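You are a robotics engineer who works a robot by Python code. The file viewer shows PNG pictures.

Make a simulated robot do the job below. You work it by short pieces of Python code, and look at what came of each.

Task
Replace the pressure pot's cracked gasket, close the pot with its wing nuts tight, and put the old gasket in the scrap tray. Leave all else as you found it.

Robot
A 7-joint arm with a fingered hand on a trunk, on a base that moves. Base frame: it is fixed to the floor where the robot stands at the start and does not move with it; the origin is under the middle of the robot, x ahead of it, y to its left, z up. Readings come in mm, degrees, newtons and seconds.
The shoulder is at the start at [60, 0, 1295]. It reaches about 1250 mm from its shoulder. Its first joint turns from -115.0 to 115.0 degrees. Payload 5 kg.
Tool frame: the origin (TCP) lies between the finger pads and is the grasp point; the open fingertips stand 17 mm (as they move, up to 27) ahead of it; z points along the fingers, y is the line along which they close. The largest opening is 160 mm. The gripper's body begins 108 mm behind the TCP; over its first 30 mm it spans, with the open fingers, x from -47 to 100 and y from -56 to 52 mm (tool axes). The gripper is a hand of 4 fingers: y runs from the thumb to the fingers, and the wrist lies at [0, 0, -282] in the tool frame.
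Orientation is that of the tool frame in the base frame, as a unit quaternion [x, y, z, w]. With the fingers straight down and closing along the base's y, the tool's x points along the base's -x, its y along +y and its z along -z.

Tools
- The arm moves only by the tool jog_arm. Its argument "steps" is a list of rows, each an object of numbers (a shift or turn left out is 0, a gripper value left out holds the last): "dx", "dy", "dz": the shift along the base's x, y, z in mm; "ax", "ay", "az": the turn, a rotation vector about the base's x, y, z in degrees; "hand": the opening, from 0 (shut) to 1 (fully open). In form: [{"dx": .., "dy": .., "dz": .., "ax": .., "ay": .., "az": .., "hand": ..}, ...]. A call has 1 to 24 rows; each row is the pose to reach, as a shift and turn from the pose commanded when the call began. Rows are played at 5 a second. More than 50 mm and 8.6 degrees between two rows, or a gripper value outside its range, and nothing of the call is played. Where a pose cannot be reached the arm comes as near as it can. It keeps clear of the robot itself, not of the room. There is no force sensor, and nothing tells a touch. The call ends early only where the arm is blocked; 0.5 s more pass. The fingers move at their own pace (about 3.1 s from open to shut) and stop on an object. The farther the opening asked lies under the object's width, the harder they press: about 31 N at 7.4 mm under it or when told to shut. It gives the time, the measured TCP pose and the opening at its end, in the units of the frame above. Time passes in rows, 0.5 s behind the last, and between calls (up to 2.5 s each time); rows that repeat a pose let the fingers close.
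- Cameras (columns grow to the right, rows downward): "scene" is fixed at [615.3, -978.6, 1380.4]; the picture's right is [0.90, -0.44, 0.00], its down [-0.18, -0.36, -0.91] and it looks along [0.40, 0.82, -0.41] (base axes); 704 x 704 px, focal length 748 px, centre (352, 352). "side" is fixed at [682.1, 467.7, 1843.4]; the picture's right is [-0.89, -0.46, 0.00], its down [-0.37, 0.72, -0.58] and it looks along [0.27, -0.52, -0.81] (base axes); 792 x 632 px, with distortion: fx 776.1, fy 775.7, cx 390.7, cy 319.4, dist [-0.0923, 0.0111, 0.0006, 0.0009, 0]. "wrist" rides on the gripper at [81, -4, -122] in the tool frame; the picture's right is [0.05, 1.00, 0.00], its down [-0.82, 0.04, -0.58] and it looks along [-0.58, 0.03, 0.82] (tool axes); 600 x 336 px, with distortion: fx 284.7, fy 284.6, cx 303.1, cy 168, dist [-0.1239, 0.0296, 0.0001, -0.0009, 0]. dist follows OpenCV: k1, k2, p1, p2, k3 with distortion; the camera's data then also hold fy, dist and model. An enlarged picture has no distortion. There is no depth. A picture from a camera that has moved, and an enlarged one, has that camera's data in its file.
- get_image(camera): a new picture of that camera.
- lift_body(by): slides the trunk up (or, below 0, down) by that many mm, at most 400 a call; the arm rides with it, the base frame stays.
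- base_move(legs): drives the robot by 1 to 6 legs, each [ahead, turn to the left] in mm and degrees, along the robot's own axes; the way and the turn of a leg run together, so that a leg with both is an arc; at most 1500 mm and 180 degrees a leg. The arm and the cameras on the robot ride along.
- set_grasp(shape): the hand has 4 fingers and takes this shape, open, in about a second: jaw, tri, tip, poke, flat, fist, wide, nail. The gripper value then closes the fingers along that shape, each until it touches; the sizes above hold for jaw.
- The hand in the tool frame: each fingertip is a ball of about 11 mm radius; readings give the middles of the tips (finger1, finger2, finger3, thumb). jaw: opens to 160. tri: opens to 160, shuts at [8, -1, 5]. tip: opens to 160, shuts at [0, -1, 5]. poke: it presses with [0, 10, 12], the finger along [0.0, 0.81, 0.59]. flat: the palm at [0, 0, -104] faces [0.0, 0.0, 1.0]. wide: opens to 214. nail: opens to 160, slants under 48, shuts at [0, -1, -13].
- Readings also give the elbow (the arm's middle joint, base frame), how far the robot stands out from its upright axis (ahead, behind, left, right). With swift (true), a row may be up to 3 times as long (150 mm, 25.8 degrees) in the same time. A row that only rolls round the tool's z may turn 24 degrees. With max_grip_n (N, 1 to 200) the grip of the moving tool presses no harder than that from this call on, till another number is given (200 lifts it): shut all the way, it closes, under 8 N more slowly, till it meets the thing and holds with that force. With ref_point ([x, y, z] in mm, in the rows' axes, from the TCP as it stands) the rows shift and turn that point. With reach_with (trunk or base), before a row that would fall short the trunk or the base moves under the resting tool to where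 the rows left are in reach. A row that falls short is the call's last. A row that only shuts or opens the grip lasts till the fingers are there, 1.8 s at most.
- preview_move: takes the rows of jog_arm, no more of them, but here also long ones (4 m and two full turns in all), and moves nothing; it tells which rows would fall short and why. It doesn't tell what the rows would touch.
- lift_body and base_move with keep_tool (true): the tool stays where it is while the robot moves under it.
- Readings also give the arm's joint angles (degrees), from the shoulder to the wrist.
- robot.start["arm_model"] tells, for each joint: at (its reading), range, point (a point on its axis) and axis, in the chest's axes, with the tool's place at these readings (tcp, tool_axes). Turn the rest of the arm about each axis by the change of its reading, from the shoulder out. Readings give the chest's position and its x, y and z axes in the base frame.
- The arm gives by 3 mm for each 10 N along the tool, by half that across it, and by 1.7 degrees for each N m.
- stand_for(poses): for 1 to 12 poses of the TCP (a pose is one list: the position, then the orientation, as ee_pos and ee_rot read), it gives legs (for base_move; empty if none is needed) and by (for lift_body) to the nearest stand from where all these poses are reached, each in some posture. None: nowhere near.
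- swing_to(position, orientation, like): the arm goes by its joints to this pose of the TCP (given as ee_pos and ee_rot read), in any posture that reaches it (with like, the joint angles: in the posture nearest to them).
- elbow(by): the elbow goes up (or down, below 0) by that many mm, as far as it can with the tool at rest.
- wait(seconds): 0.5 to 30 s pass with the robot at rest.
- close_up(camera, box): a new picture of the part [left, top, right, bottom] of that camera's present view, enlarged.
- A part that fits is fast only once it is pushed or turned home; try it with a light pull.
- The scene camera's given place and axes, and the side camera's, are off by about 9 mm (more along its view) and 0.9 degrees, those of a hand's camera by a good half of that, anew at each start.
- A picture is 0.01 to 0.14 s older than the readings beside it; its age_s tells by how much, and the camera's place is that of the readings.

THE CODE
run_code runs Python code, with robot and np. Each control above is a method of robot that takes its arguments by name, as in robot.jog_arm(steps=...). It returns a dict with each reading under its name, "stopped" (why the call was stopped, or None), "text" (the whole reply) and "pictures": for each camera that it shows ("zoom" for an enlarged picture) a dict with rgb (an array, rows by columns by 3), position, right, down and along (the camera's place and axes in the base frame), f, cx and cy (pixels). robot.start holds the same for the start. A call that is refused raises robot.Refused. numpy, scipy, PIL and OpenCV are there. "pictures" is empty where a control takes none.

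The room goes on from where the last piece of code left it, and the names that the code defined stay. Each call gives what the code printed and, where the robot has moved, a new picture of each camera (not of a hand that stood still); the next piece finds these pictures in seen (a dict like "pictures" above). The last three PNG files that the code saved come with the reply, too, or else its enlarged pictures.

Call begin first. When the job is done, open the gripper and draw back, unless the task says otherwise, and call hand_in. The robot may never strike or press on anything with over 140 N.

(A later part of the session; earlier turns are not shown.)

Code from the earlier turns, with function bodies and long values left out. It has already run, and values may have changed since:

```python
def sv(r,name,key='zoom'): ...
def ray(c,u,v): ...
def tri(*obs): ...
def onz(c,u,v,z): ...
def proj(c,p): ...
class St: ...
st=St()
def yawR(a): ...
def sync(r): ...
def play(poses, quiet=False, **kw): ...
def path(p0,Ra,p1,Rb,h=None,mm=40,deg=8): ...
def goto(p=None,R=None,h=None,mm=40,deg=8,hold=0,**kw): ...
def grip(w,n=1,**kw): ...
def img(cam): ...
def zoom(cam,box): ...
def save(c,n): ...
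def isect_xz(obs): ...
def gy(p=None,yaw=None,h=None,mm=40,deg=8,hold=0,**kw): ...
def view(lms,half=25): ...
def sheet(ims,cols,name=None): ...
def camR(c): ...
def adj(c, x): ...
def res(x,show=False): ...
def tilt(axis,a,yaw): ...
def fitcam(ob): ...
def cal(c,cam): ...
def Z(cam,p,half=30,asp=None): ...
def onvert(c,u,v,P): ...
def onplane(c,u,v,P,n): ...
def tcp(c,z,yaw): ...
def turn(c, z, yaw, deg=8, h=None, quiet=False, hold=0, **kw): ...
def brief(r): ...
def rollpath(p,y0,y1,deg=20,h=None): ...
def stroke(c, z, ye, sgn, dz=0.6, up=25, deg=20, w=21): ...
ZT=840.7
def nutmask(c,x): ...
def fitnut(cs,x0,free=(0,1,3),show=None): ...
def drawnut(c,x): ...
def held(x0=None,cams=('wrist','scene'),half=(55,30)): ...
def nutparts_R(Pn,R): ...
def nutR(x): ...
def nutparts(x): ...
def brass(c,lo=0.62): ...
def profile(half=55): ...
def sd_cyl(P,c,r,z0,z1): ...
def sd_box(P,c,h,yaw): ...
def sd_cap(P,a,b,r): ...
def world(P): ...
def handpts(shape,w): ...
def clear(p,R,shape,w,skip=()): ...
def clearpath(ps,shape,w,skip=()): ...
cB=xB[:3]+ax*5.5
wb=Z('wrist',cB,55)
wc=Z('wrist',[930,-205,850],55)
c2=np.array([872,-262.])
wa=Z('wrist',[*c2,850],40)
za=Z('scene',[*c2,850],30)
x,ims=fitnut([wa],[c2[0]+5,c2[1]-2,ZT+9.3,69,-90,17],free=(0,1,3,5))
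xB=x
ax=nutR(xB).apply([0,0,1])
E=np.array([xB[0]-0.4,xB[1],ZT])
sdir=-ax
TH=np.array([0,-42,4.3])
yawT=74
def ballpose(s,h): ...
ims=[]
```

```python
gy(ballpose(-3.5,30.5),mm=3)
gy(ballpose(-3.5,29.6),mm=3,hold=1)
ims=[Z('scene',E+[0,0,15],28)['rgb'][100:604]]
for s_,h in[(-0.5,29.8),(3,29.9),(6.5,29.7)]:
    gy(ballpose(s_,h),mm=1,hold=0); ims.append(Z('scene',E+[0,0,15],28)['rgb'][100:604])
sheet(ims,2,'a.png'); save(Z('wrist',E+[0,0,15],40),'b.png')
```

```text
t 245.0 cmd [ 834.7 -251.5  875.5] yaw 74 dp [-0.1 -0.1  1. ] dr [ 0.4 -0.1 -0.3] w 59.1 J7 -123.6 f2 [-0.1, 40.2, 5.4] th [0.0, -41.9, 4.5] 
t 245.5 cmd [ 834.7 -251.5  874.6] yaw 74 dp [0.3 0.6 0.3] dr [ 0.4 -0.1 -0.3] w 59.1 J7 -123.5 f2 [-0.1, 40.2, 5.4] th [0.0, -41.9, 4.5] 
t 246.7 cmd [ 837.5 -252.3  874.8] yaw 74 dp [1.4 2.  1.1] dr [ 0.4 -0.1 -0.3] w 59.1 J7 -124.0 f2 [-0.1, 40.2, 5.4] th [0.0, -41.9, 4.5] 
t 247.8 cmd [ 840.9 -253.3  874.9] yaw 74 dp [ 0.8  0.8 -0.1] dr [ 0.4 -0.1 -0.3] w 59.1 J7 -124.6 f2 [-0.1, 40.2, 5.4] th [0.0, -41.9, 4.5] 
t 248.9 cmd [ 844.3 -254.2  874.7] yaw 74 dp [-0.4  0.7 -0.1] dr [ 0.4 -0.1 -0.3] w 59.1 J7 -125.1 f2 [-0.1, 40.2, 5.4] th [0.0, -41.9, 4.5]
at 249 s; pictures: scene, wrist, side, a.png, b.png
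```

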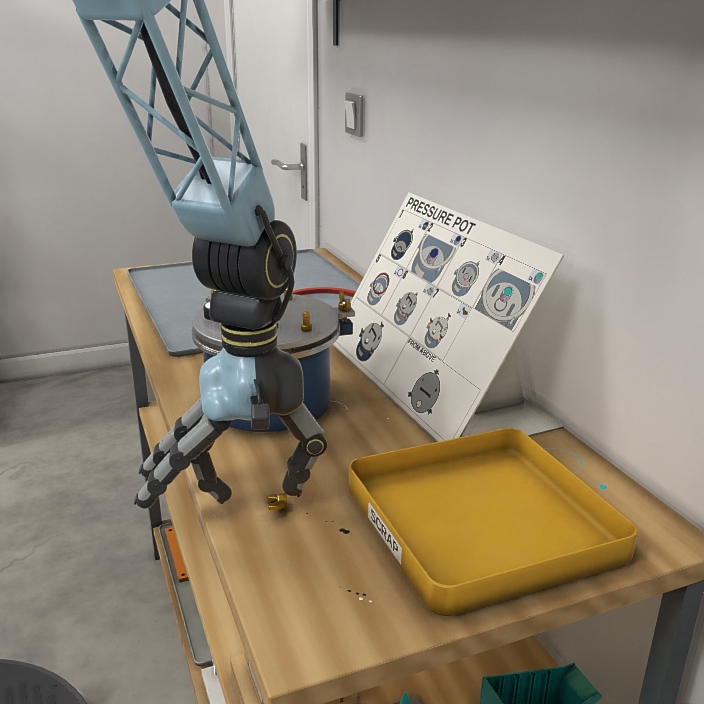

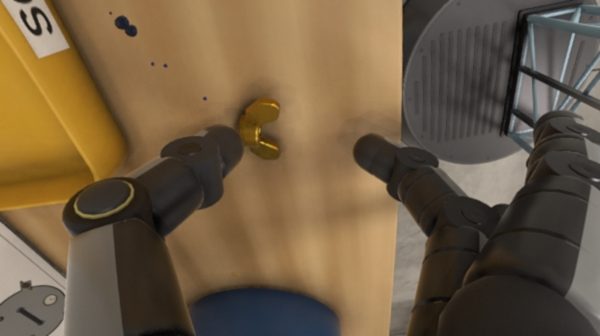

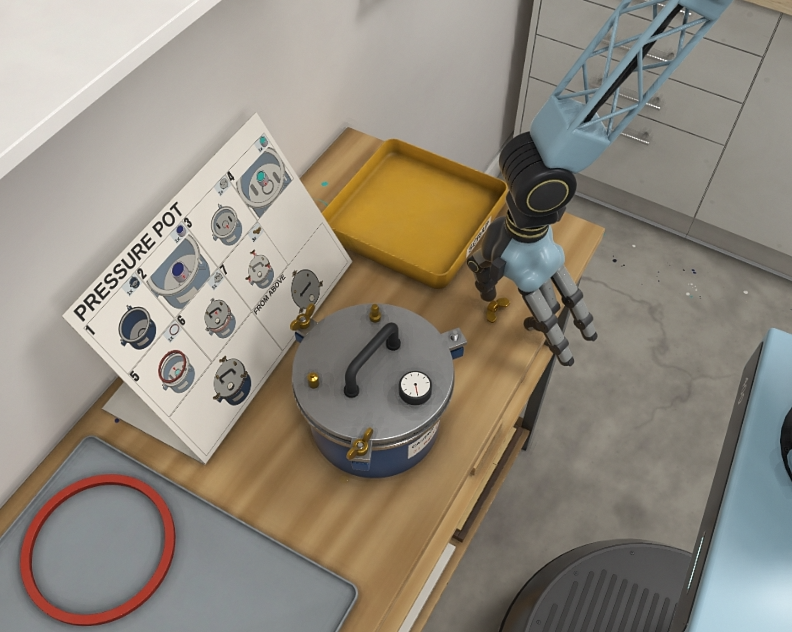

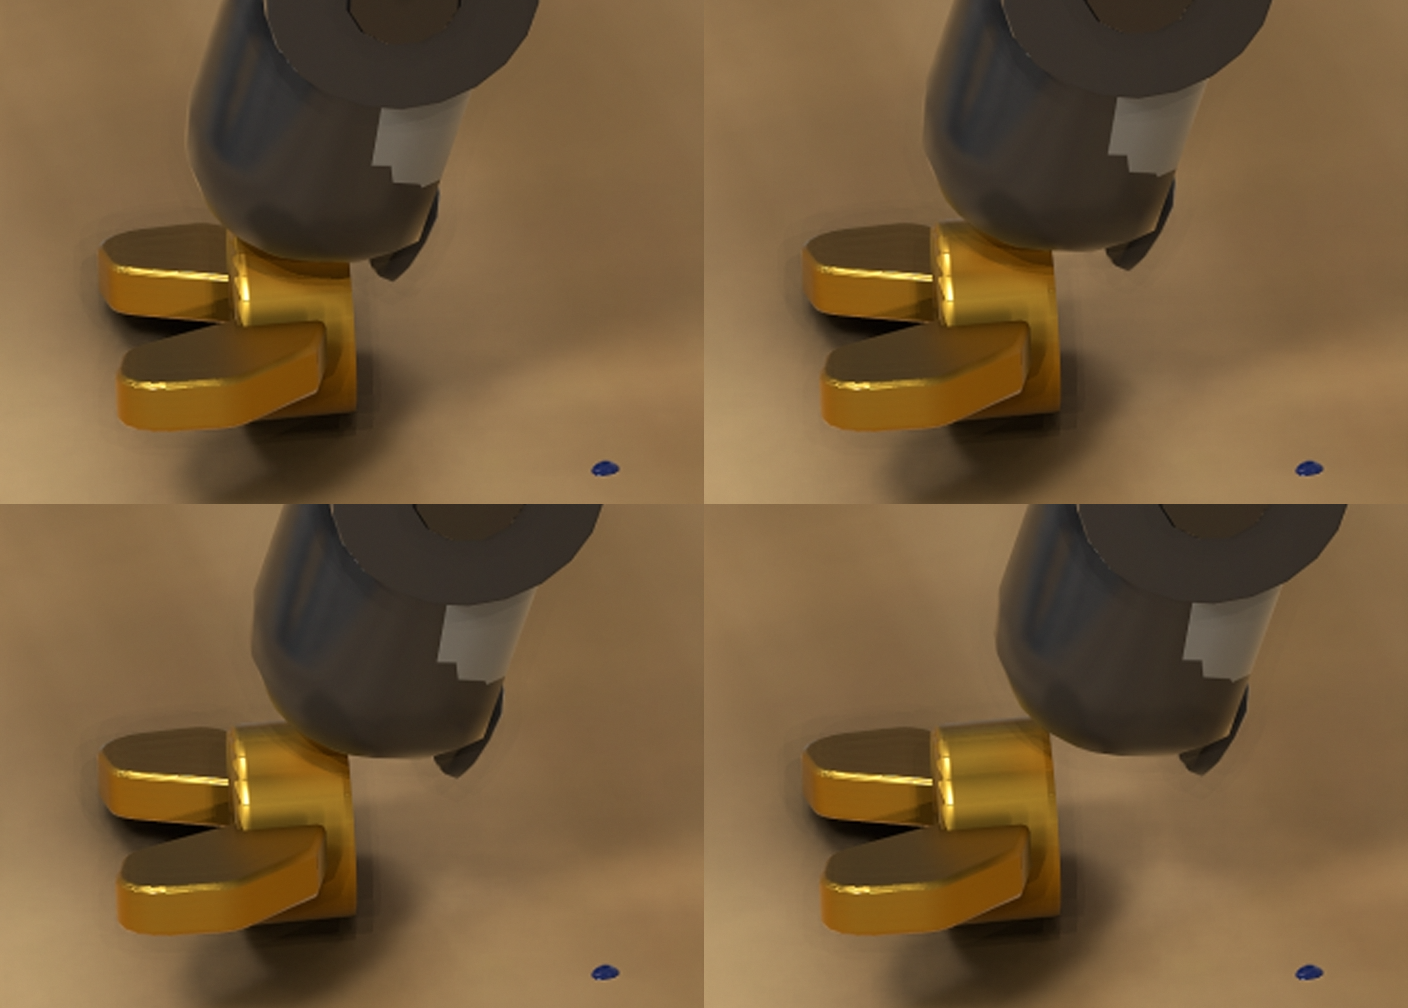

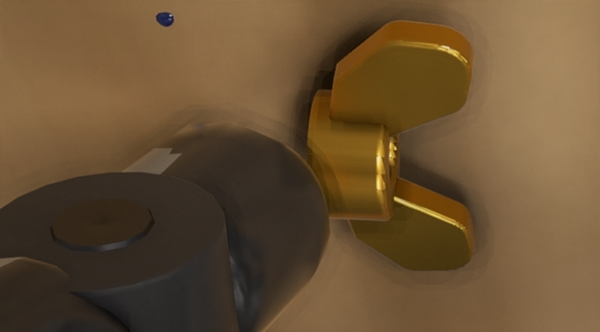

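```python
gy(ballpose(6.5,33),mm=3,quiet=True); gy(ballpose(-3.5,33),mm=3,quiet=True)
gy(ballpose(-3.5,28.3),mm=1.5,hold=1)
ims=[Z('scene',E+[0,0,15],28)['rgb'][100:604]]
for s_,h in[(-0.5,28.4),(3,28.5),(6.5,28.3)]:
    gy(ballpose(s_,h),mm=1,hold=0); ims.append(Z('scene',E+[0,0,15],28)['rgb'][100:604])
sheet(ims,2,'a.png'); save(Z('wrist',E+[0,0,15],40),'b.png')
```

```text
t 251.9 cmd [ 834.7 -251.5  873.3] yaw 74 dp [0.7 1.3 0.8] dr [ 0.4 -0.1 -0.3] w 58.8 J7 -123.4 f2 [-0.1, 40.2, 5.4] th [0.0, -41.9, 4.5] 
t 253.0 cmd [ 837.5 -252.3  873.4] yaw 74 dp [-0.7  1.   1.2] dr [ 0.4 -0.1 -0.3] w 59.4 J7 -123.9 f2 [-0.1, 40.2, 5.4] th [0.3, -42.8, 3.9] 
t 253.9 cmd [ 840.9 -253.3  873.5] yaw 74 dp [1.  1.  0.3] dr [ 0.4 -0.1 -0.3] w 59.5 J7 -124.5 f2 [-0.1, 40.2, 5.4] th [0.3, -42.8, 3.9] 
t 254.9 cmd [ 844.3 -254.2  873.3] yaw 74 dp [-1.2 -0.6  1.7] dr [ 0.4 -0.1 -0.3] w 60.0 J7 -125.1 f2 [-0.1, 40.2, 5.4] th [0.3, -42.8, 3.9]
at 255 s; pictures: scene, wrist, side, a.png, b.png
```

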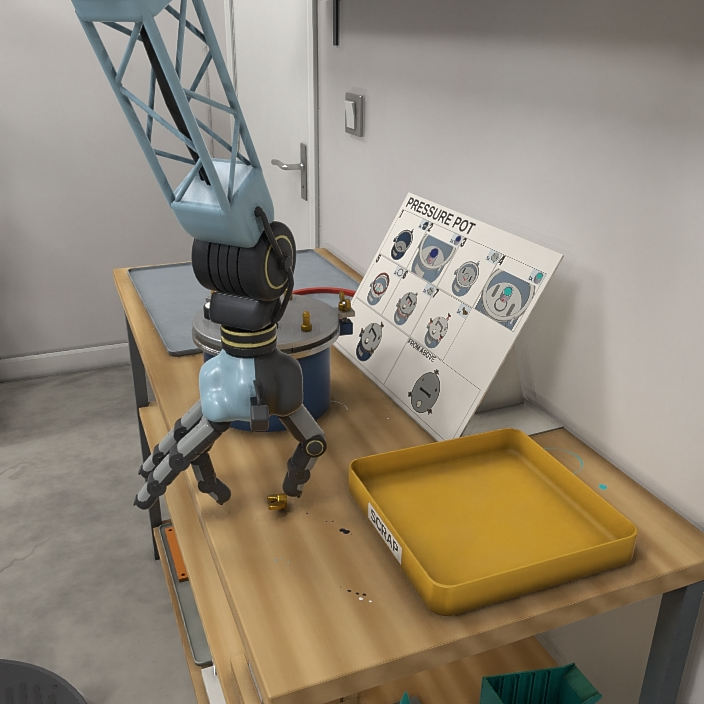

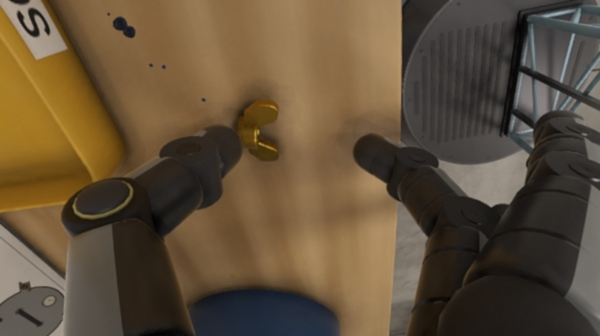

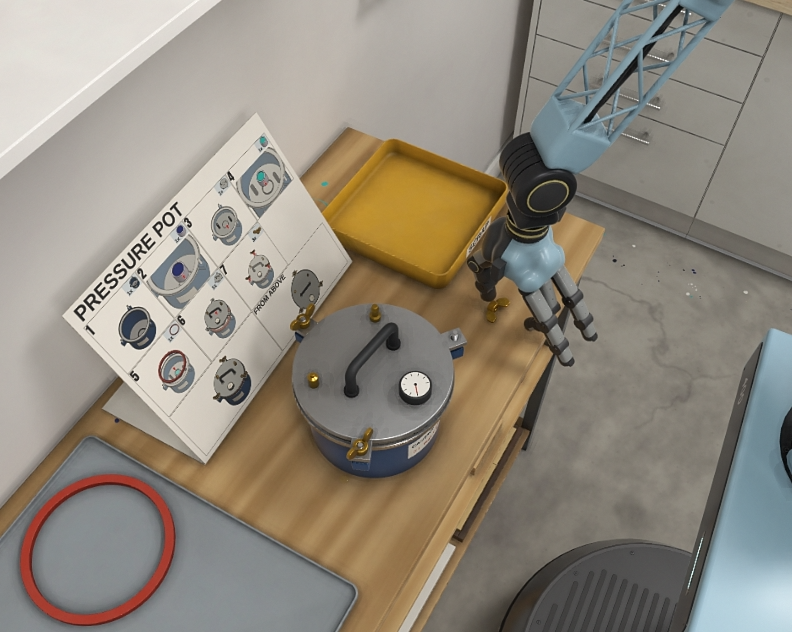

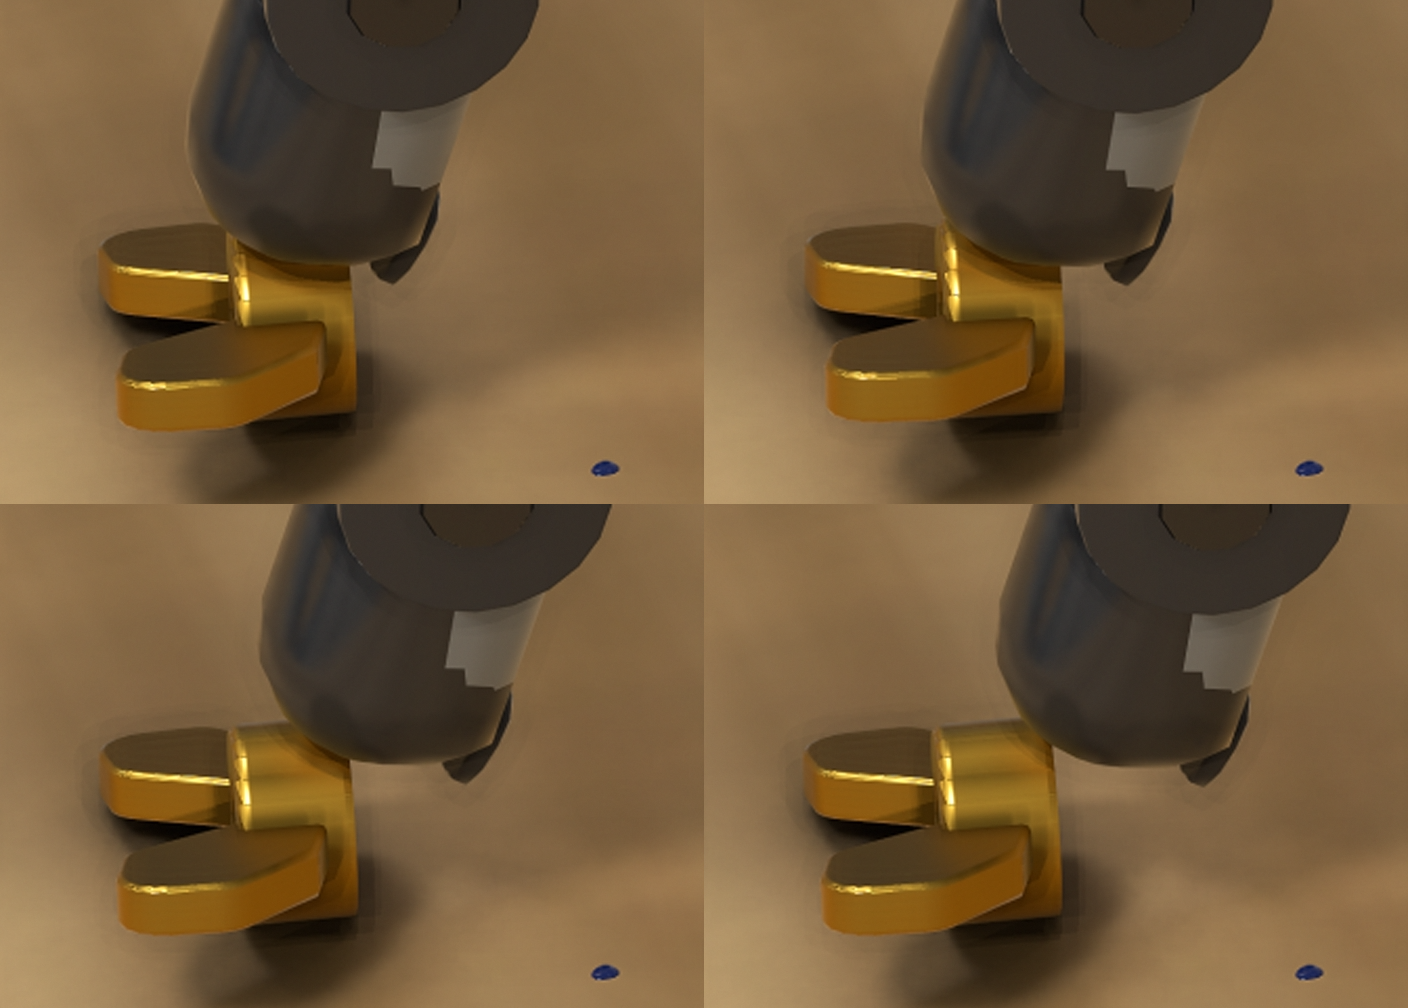

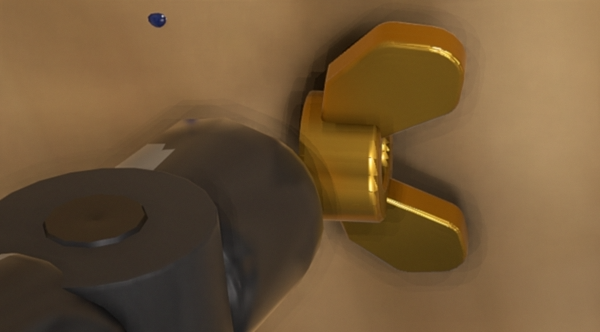

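```python
gy(ballpose(6.5,33),mm=3,quiet=True); gy(ballpose(-4,33),mm=3,quiet=True)
gy(ballpose(-4,27),mm=1.5,hold=1)
ims=[Z('scene',E+[0,0,15],28)['rgb'][100:604]]
gy(ballpose(4,27.2),mm=3,hold=0); ims.append(Z('scene',E+[0,0,15],28)['rgb'][100:604])
sheet(ims,2,'a.png'); save(Z('wrist',E+[0,0,15],40),'b.png')
```

```text
t 257.8 cmd [ 834.2 -251.3  872. ] yaw 74 dp [0.2 0.8 2.6] dr [ 0.4 -0.1 -0.3] w 60.0 J7 -123.0 f2 [-0.1, 40.2, 5.4] th [0.3, -42.8, 3.9] 
t 258.9 cmd [ 841.9 -253.5  872.2] yaw 74 dp [ 0.1 -0.1  0.2] dr [ 0.4 -0.1 -0.3] w 58.7 J7 -124.3 f2 [-0.1, 40.2, 5.4] th [-0.7, -43.3, 5.2]
at 259 s; pictures: scene, wrist, side, a.png, b.png
```

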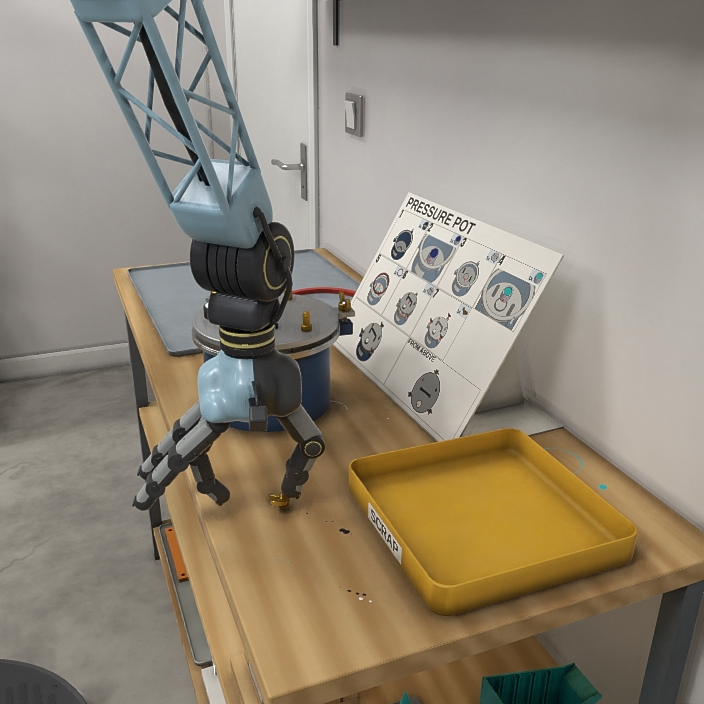

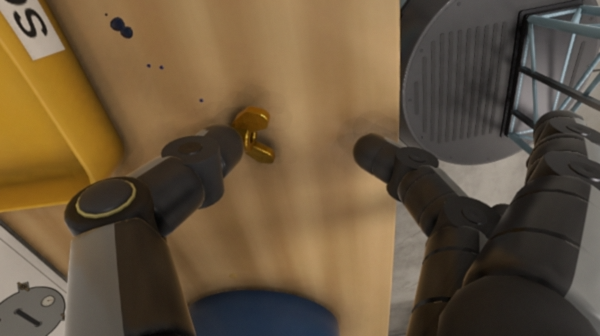

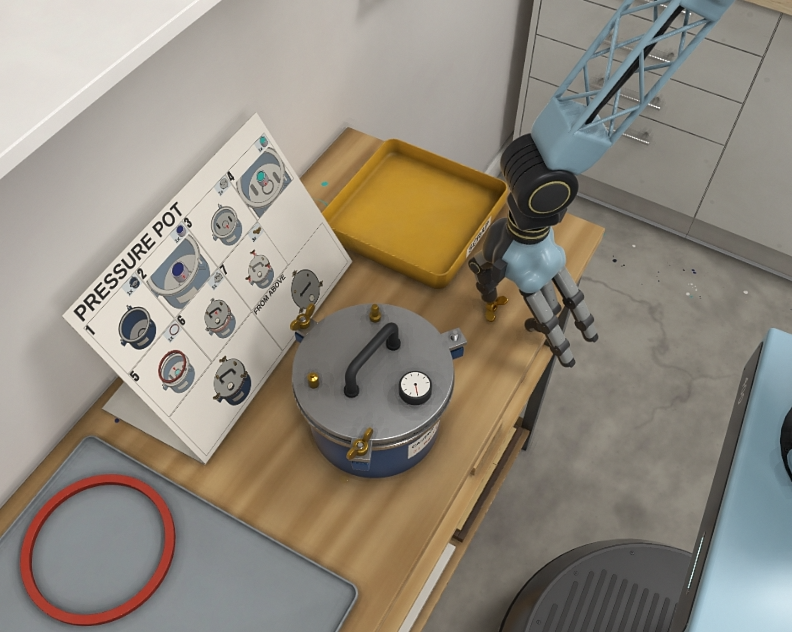

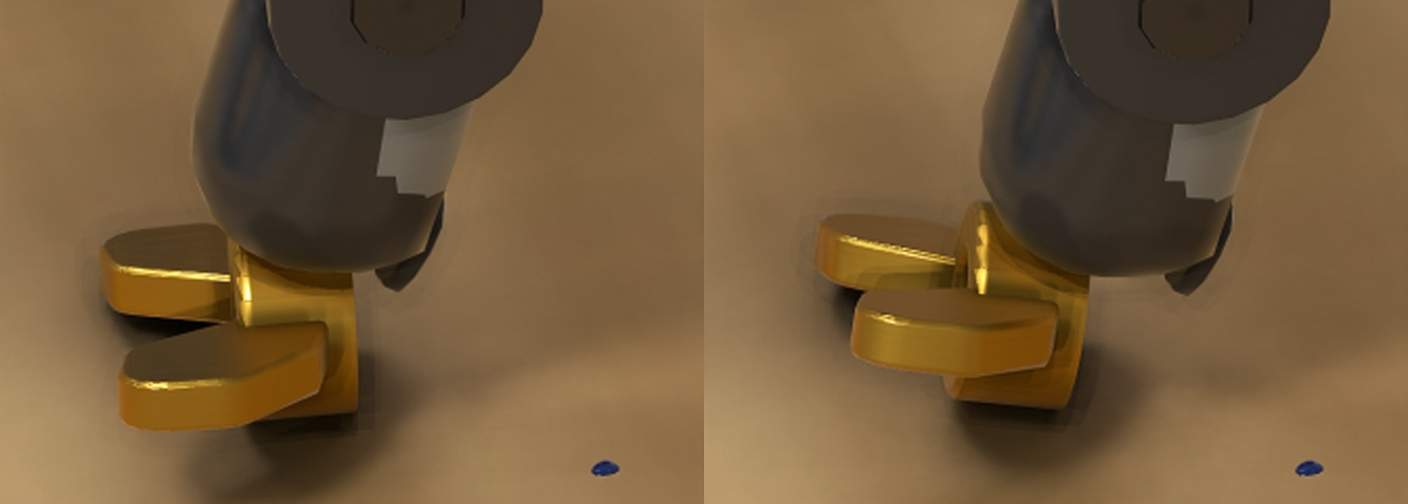

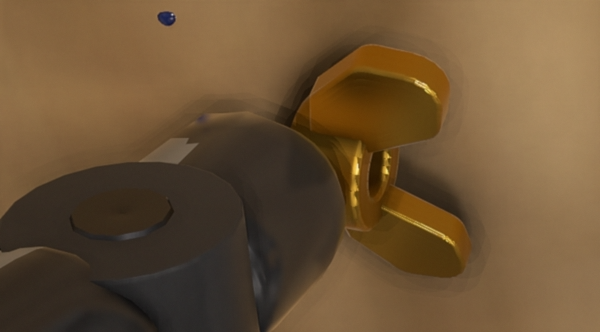

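```python
ims=[]
for s_,h in[(8.5,26.5),(12.5,25.6)]:
    gy(ballpose(s_,h),mm=2.5,hold=0); ims.append(Z('scene',E+[0,0,15],28)['rgb'][100:604])
sheet(ims,2,'a.png'); save(Z('wrist',E+[0,0,15],40),'b.png')
```

```text
t 259.5 cmd [ 846.2 -254.8  871.5] yaw 74 dp [ 0.6  1.  -0.6] dr [ 0.4 -0.1 -0.3] w 59.1 J7 -124.8 f2 [-0.1, 40.2, 5.4] th [0.6, -42.2, 4.0] 
t 260.3 cmd [ 850.  -255.9  870.6] yaw 74 dp [0.6 2.  0.5] dr [ 0.4 -0.1 -0.3] w 60.1 J7 -125.4 f2 [-0.1, 40.2, 5.4] th [0.6, -42.2, 4.0]
at 260 s; pictures: scene, wrist, side, a.png, b.png
```

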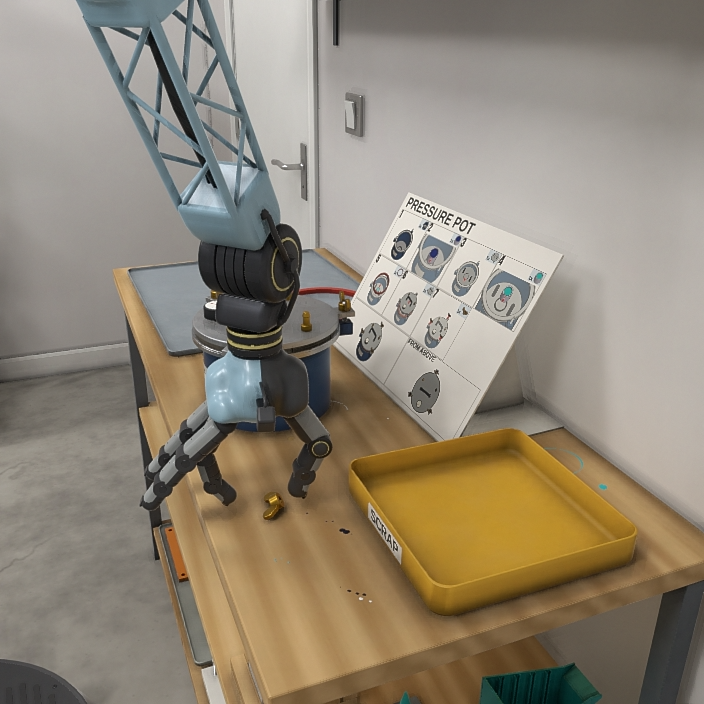

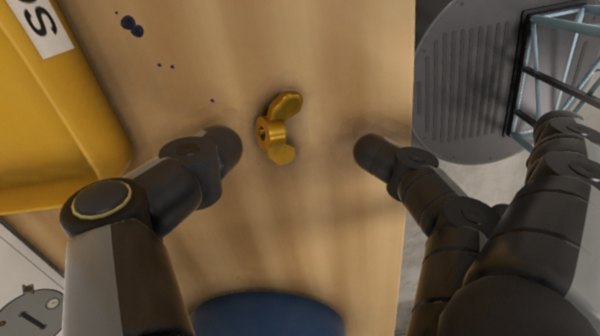

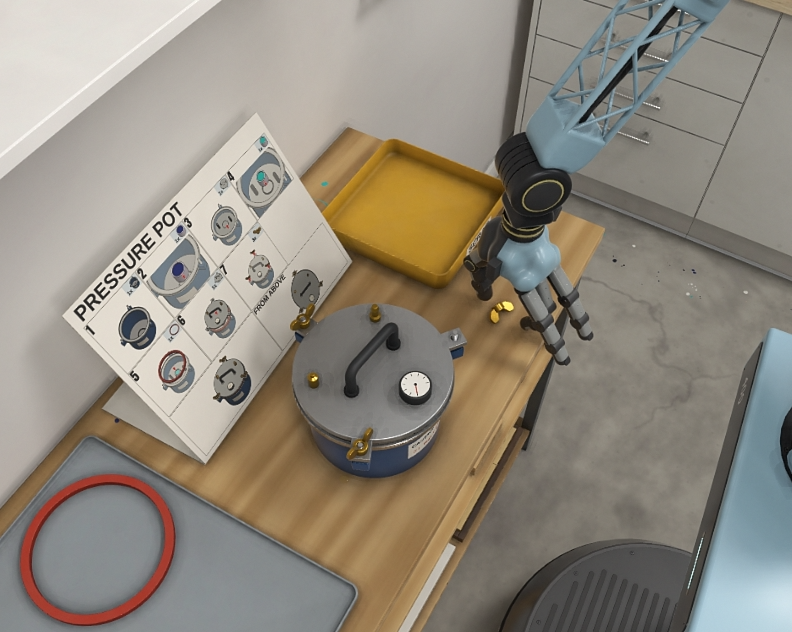

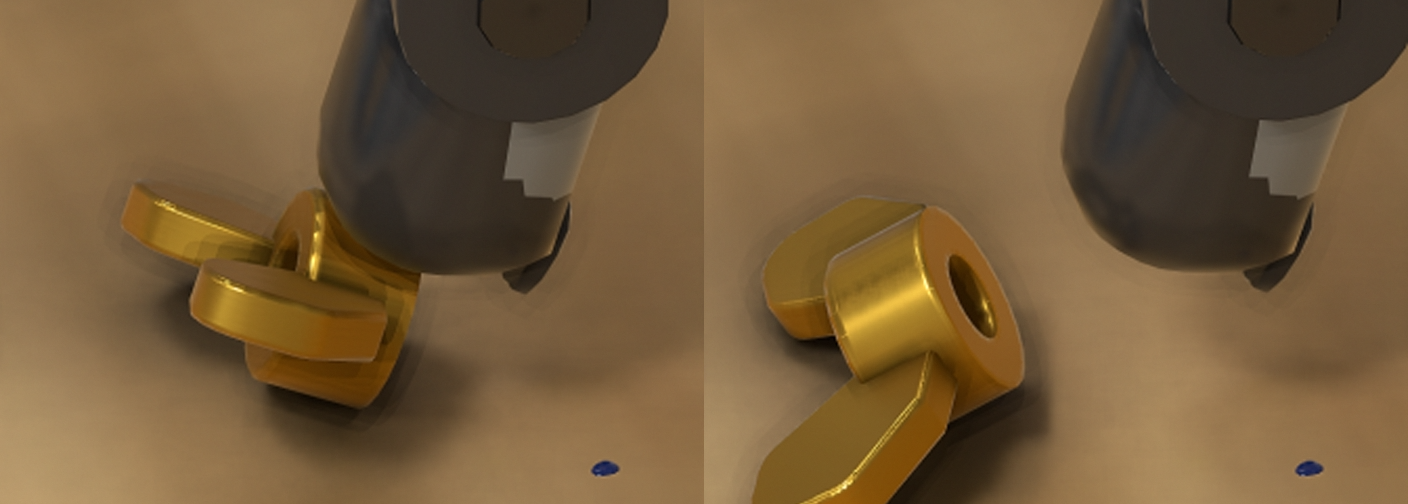

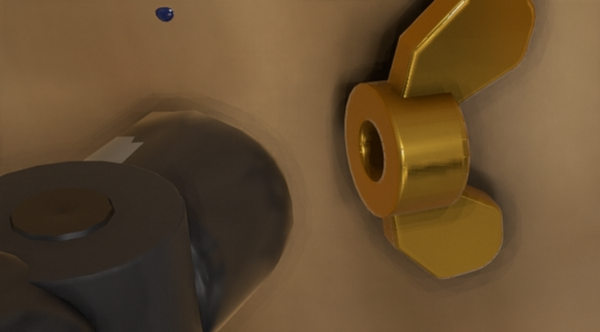

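```python
gy(st.p+[0,0,30],mm=10)
gy([868,-259,900],mm=10)
wa=Z('wrist',[866,-262,850],40); za=Z('scene',[868,-262,850],28)
x,ims=fitnut([wa],[873,-263,ZT+13.5,72,-120,0],free=(0,1,3,4,5)); print(x); xB=x
print([round(q[:,2].min()-ZT,1) for q in nutparts(x)])
save(ims[0],'a.png'); save(drawnut(za,x),'b.png')
```

```text
t 261.3 cmd [ 850.  -255.9  900.6] yaw 74 dp [ 0.4 -0.6  0.7] dr [ 0.4 -0.1 -0.3] w 59.0 J7 -129.2 f2 [-0.1, 40.2, 5.4] th [0.6, -42.2, 4.0] 
t 262.1 cmd [ 868. -259.  900.] yaw 74 dp [ 1.1  1.8 -0.1] dr [ 0.4  0.  -0.3] w 59.0 J7 -131.2 f2 [-0.1, 40.2, 5.4] th [0.6, -42.2, 4.0] 
[ 871.08 -263.21  854.2    71.76 -120.06    4.34]
[np.float64(0.4), np.float64(-1.2), np.float64(1.1), np.float64(4.5)]
at 262 s; pictures: scene, wrist, side, a.png, b.png
```

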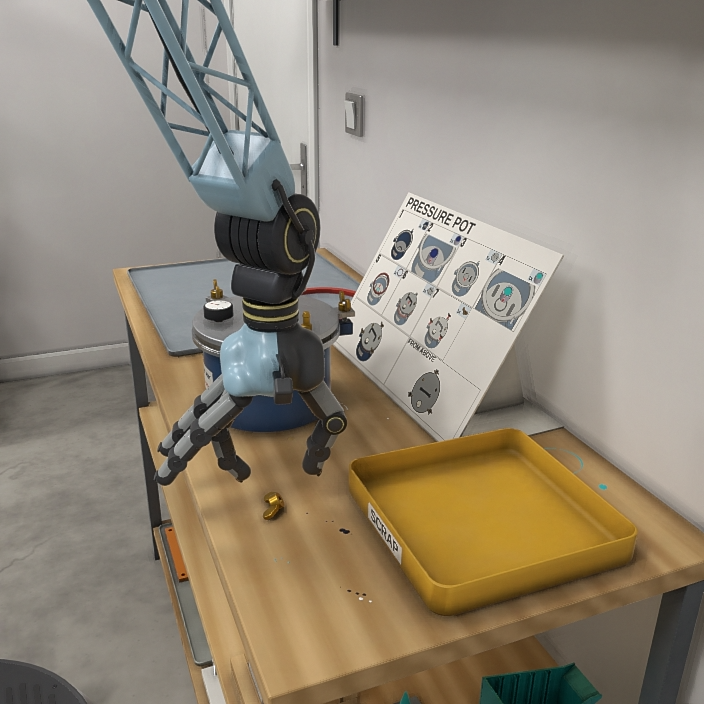

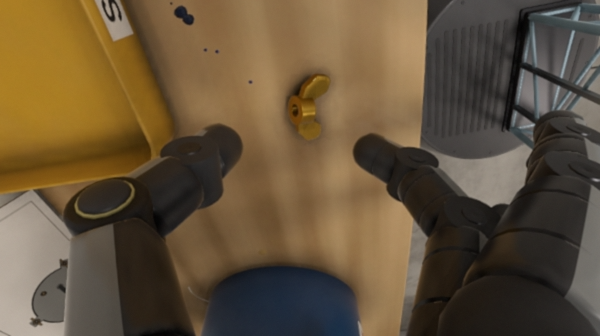

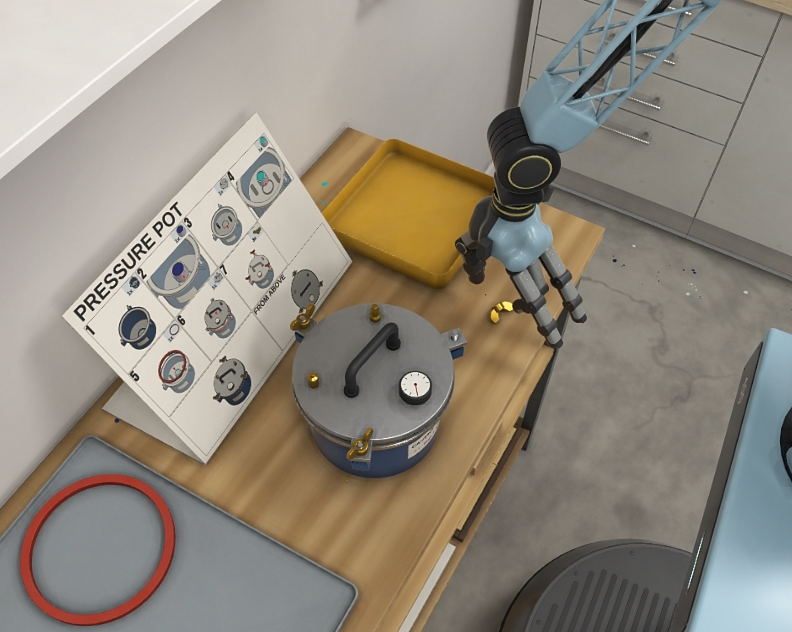

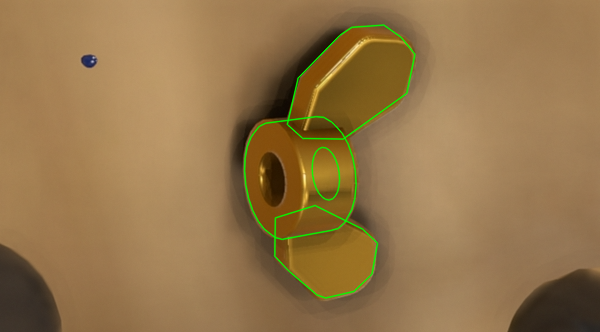

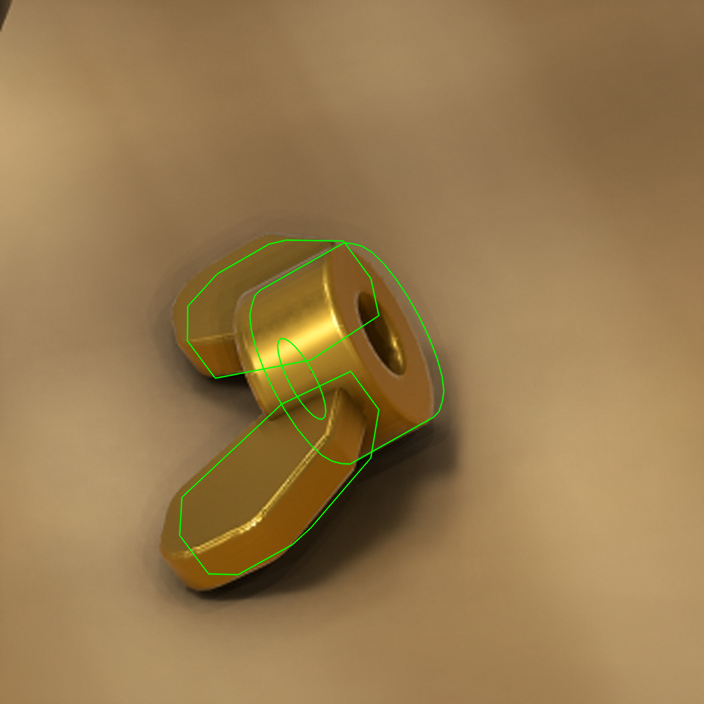

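```python
yawT=72; sdir=np.array([np.cos(np.radians(yawT-90)),np.sin(np.radians(yawT-90)),0])
E=np.array([xB[0]-0.4,xB[1],ZT])+sdir*5.5
gy(ballpose(-24,45),yawT,mm=10); gy(ballpose(-24,29.3),mm=5)
gy(ballpose(-8,29.3),mm=2)
za=Z('scene',E+[0,0,15],28)
gy(ballpose(-8,55),mm=8)
gy([872,-260,900],mm=10)
wa=Z('wrist',[868,-262,850],40); zb=Z('scene',[868,-262,850],28)
x,ims=fitnut([wa],[E[0],E[1],ZT+9.3,72,-90,0],free=(0,1,3,4,5)); print(x); xB=x
save(ims[0],'a.png'); sheet([za['rgb'],drawnut(zb,x)],2,'b.png');
```

```text
t 263.8 cmd [ 813.1 -244.5  890. ] yaw 72 dp [ 0.7  0.9 -0.6] dr [ 0.2  0.3 -0.2] w 59.0 J7 -120.1 f2 [-0.1, 40.2, 5.4] th [0.6, -42.2, 4.0] 
t 265.2 cmd [ 813.1 -244.5  874.3] yaw 72 dp [-0.4 -0.6  1.5] dr [ 0.1  0.1 -0.1] w 58.5 J7 -117.0 f2 [-0.1, 40.2, 5.4] th [-0.6, -41.9, 4.0] 
t 267.1 cmd [ 828.4 -249.5  874.3] yaw 72 dp [0.9 0.8 4.1] dr [-0.1 -0.3  0. ] w 58.5 J7 -119.7 f2 [-0.1, 40.2, 5.4] th [0.2, -41.2, 3.3] 
t 268.4 cmd [ 828.4 -249.5  900. ] yaw 72 dp [ 0.2 -0.5 -0.1] dr [ 0.1  0.1 -0.2] w 60.0 J7 -124.0 f2 [-0.1, 40.2, 5.4] th [0.3, -42.2, 4.3] 
t 269.7 cmd [ 872. -260.  900.] yaw 72 dp [0.5 0.7 0.3] dr [ 0.1  0.2 -0.2] w 60.0 J7 -129.6 f2 [-0.1, 40.2, 5.4] th [0.3, -42.2, 4.3] 
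[ 869.13 -262.3   850.     63.95 -117.63    0.22]
at 270 s; pictures: scene, wrist, side, a.png, b.png
```

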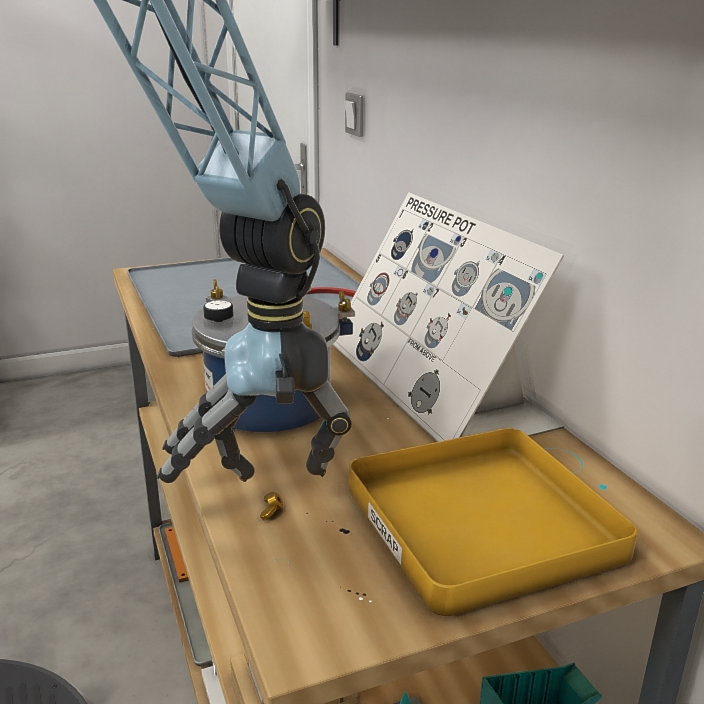

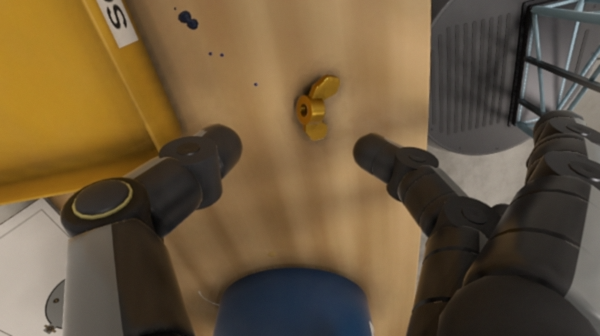

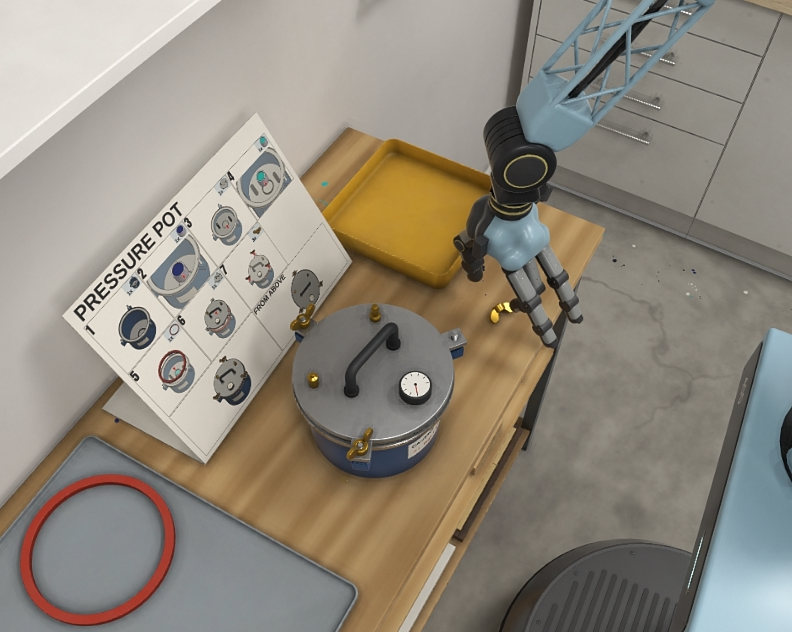

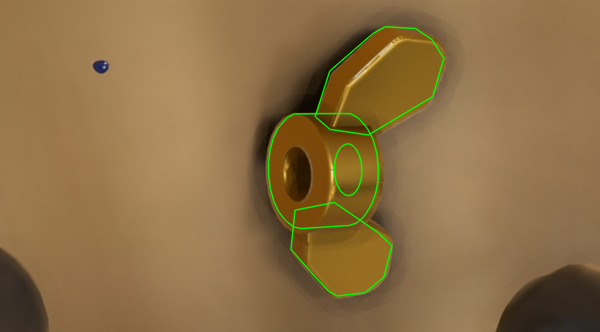

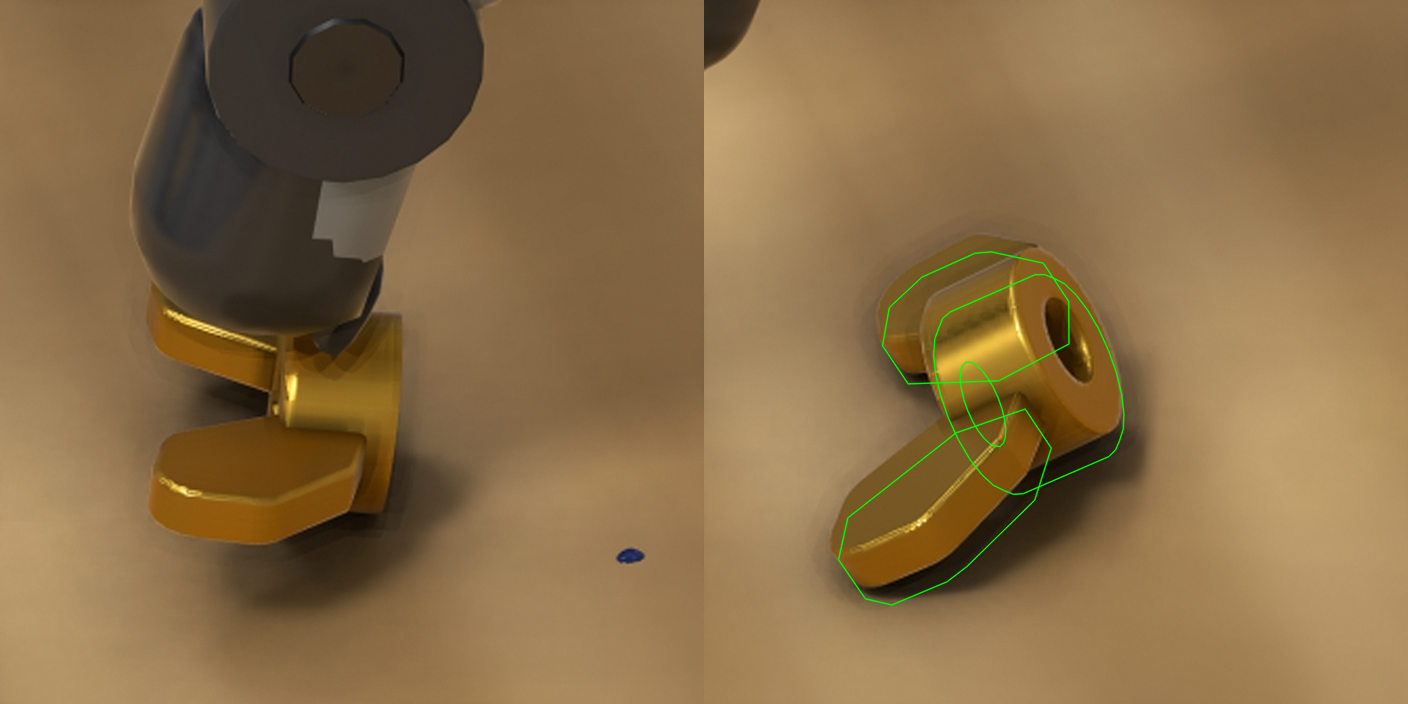

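```python
x,ims=fitnut([wa],[869,-262,ZT+13.4,64,-120,0],free=(0,1,3)); print(x); xB=x
gy([850,-300,960],60,h=1.0)
hd=xB[3]-90
yawT=hd-180
gy([850,-330,960],yawT,h=1.0,hold=3)
print(st.r['fingertips'])
wa=Z('wrist',[868,-262,850],30)
x2,ims=fitnut([wa],xB,free=(0,1,3)); print(x2)
save(ims[0],'a.png')
```

```text
[ 868.52 -263.75  854.1    63.91 -120.      0.  ]
t 270.6 cmd [ 850. -300.  960.] yaw 60 dp [-0.3  0.4  1. ] dr [ 0.1 -0.2 -0.3] w 98.7 J7 -130.4 f2 [0.0, 60.8, 7.7] th [0.0, -61.9, 3.9] 
t 278.6 cmd [ 850. -330.  960.] yaw -206.1 dp [ 0.4  0.5 -0.3] dr [ 0.1 -0.1 -0. ] w 159.9 J7 56.5 f2 [0.4, 91.1, 6.1] th [-0.6, -92.7, 3.9] 
[[29.8, 123.6, -14.9], [0.4, 91.1, 6.1], [-29.6, 124.2, -14.9], [-0.6, -92.7, 3.9]]
[ 868.76 -265.72  854.1    63.7  -120.      0.  ]
at 279 s; pictures: scene, wrist, side, a.png
```

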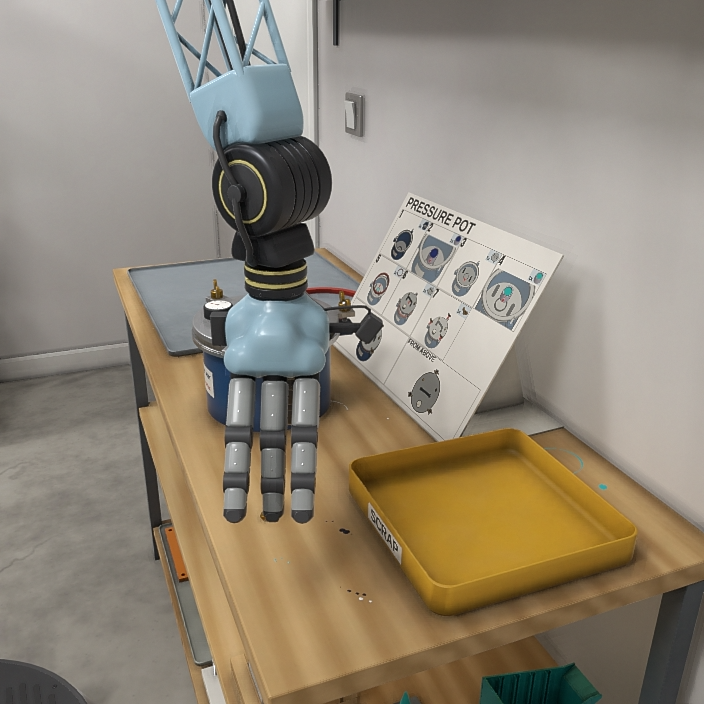

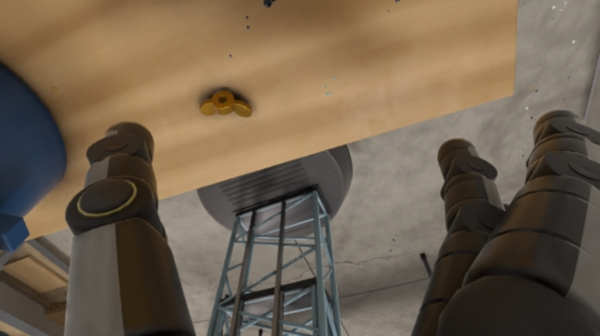

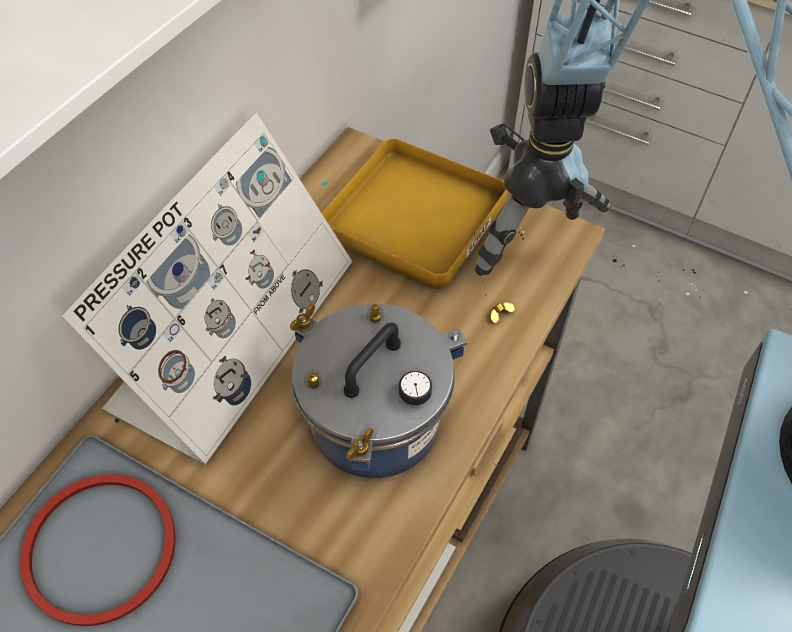

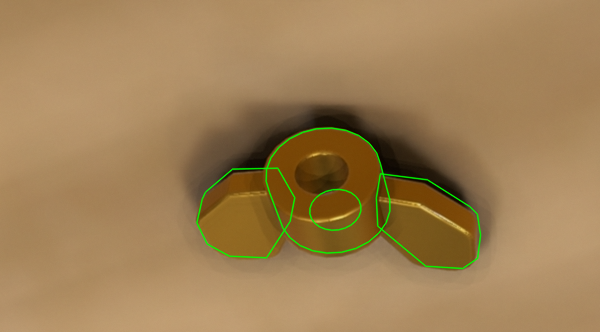

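```python
sdir=np.array([np.cos(np.radians(hd)),np.sin(np.radians(hd)),0])
E=np.array([868.4,-264.4,ZT])+sdir*5.5
TH=np.array([0,-92.3,4.2])
print(clearpath(path(st.p,st.R,ballpose(-17,33),yawR(yawT),mm=5),'tip',160),clear(ballpose(25,25),yawR(yawT),'tip',160))
gy(ballpose(-18,60),mm=25)
gy(ballpose(-18,34),mm=6,hold=1)
save(Z('wrist',E+[0,0,15],40),'a.png'); save(Z('scene',E+[0,0,15],28),'b.png'); save(Z('side',E+[0,0,15],22),'c.png')
```

```text
(70.0, 'tray', 10) [(38.7, 'tray'), (173.5, 'body'), (175.3, 'blockB')]
t 279.9 cmd [ 816.6 -341.8  904.9] yaw -206.1 dp [0.  0.4 0.3] dr [ 0.1 -0.1  0.1] w 159.9 J7 50.9 f2 [0.4, 91.1, 6.1] th [-0.6, -92.7, 3.9] 
t 281.3 cmd [ 816.6 -341.8  878.9] yaw -206.1 dp [-0.2  0.2  0.6] dr [ 0.1 -0.1  0.2] w 159.9 J7 50.1 f2 [0.4, 91.1, 6.1] th [-0.6, -92.7, 3.9]
at 281 s; pictures: scene, wrist, side, a.png, b.png, c.png
```

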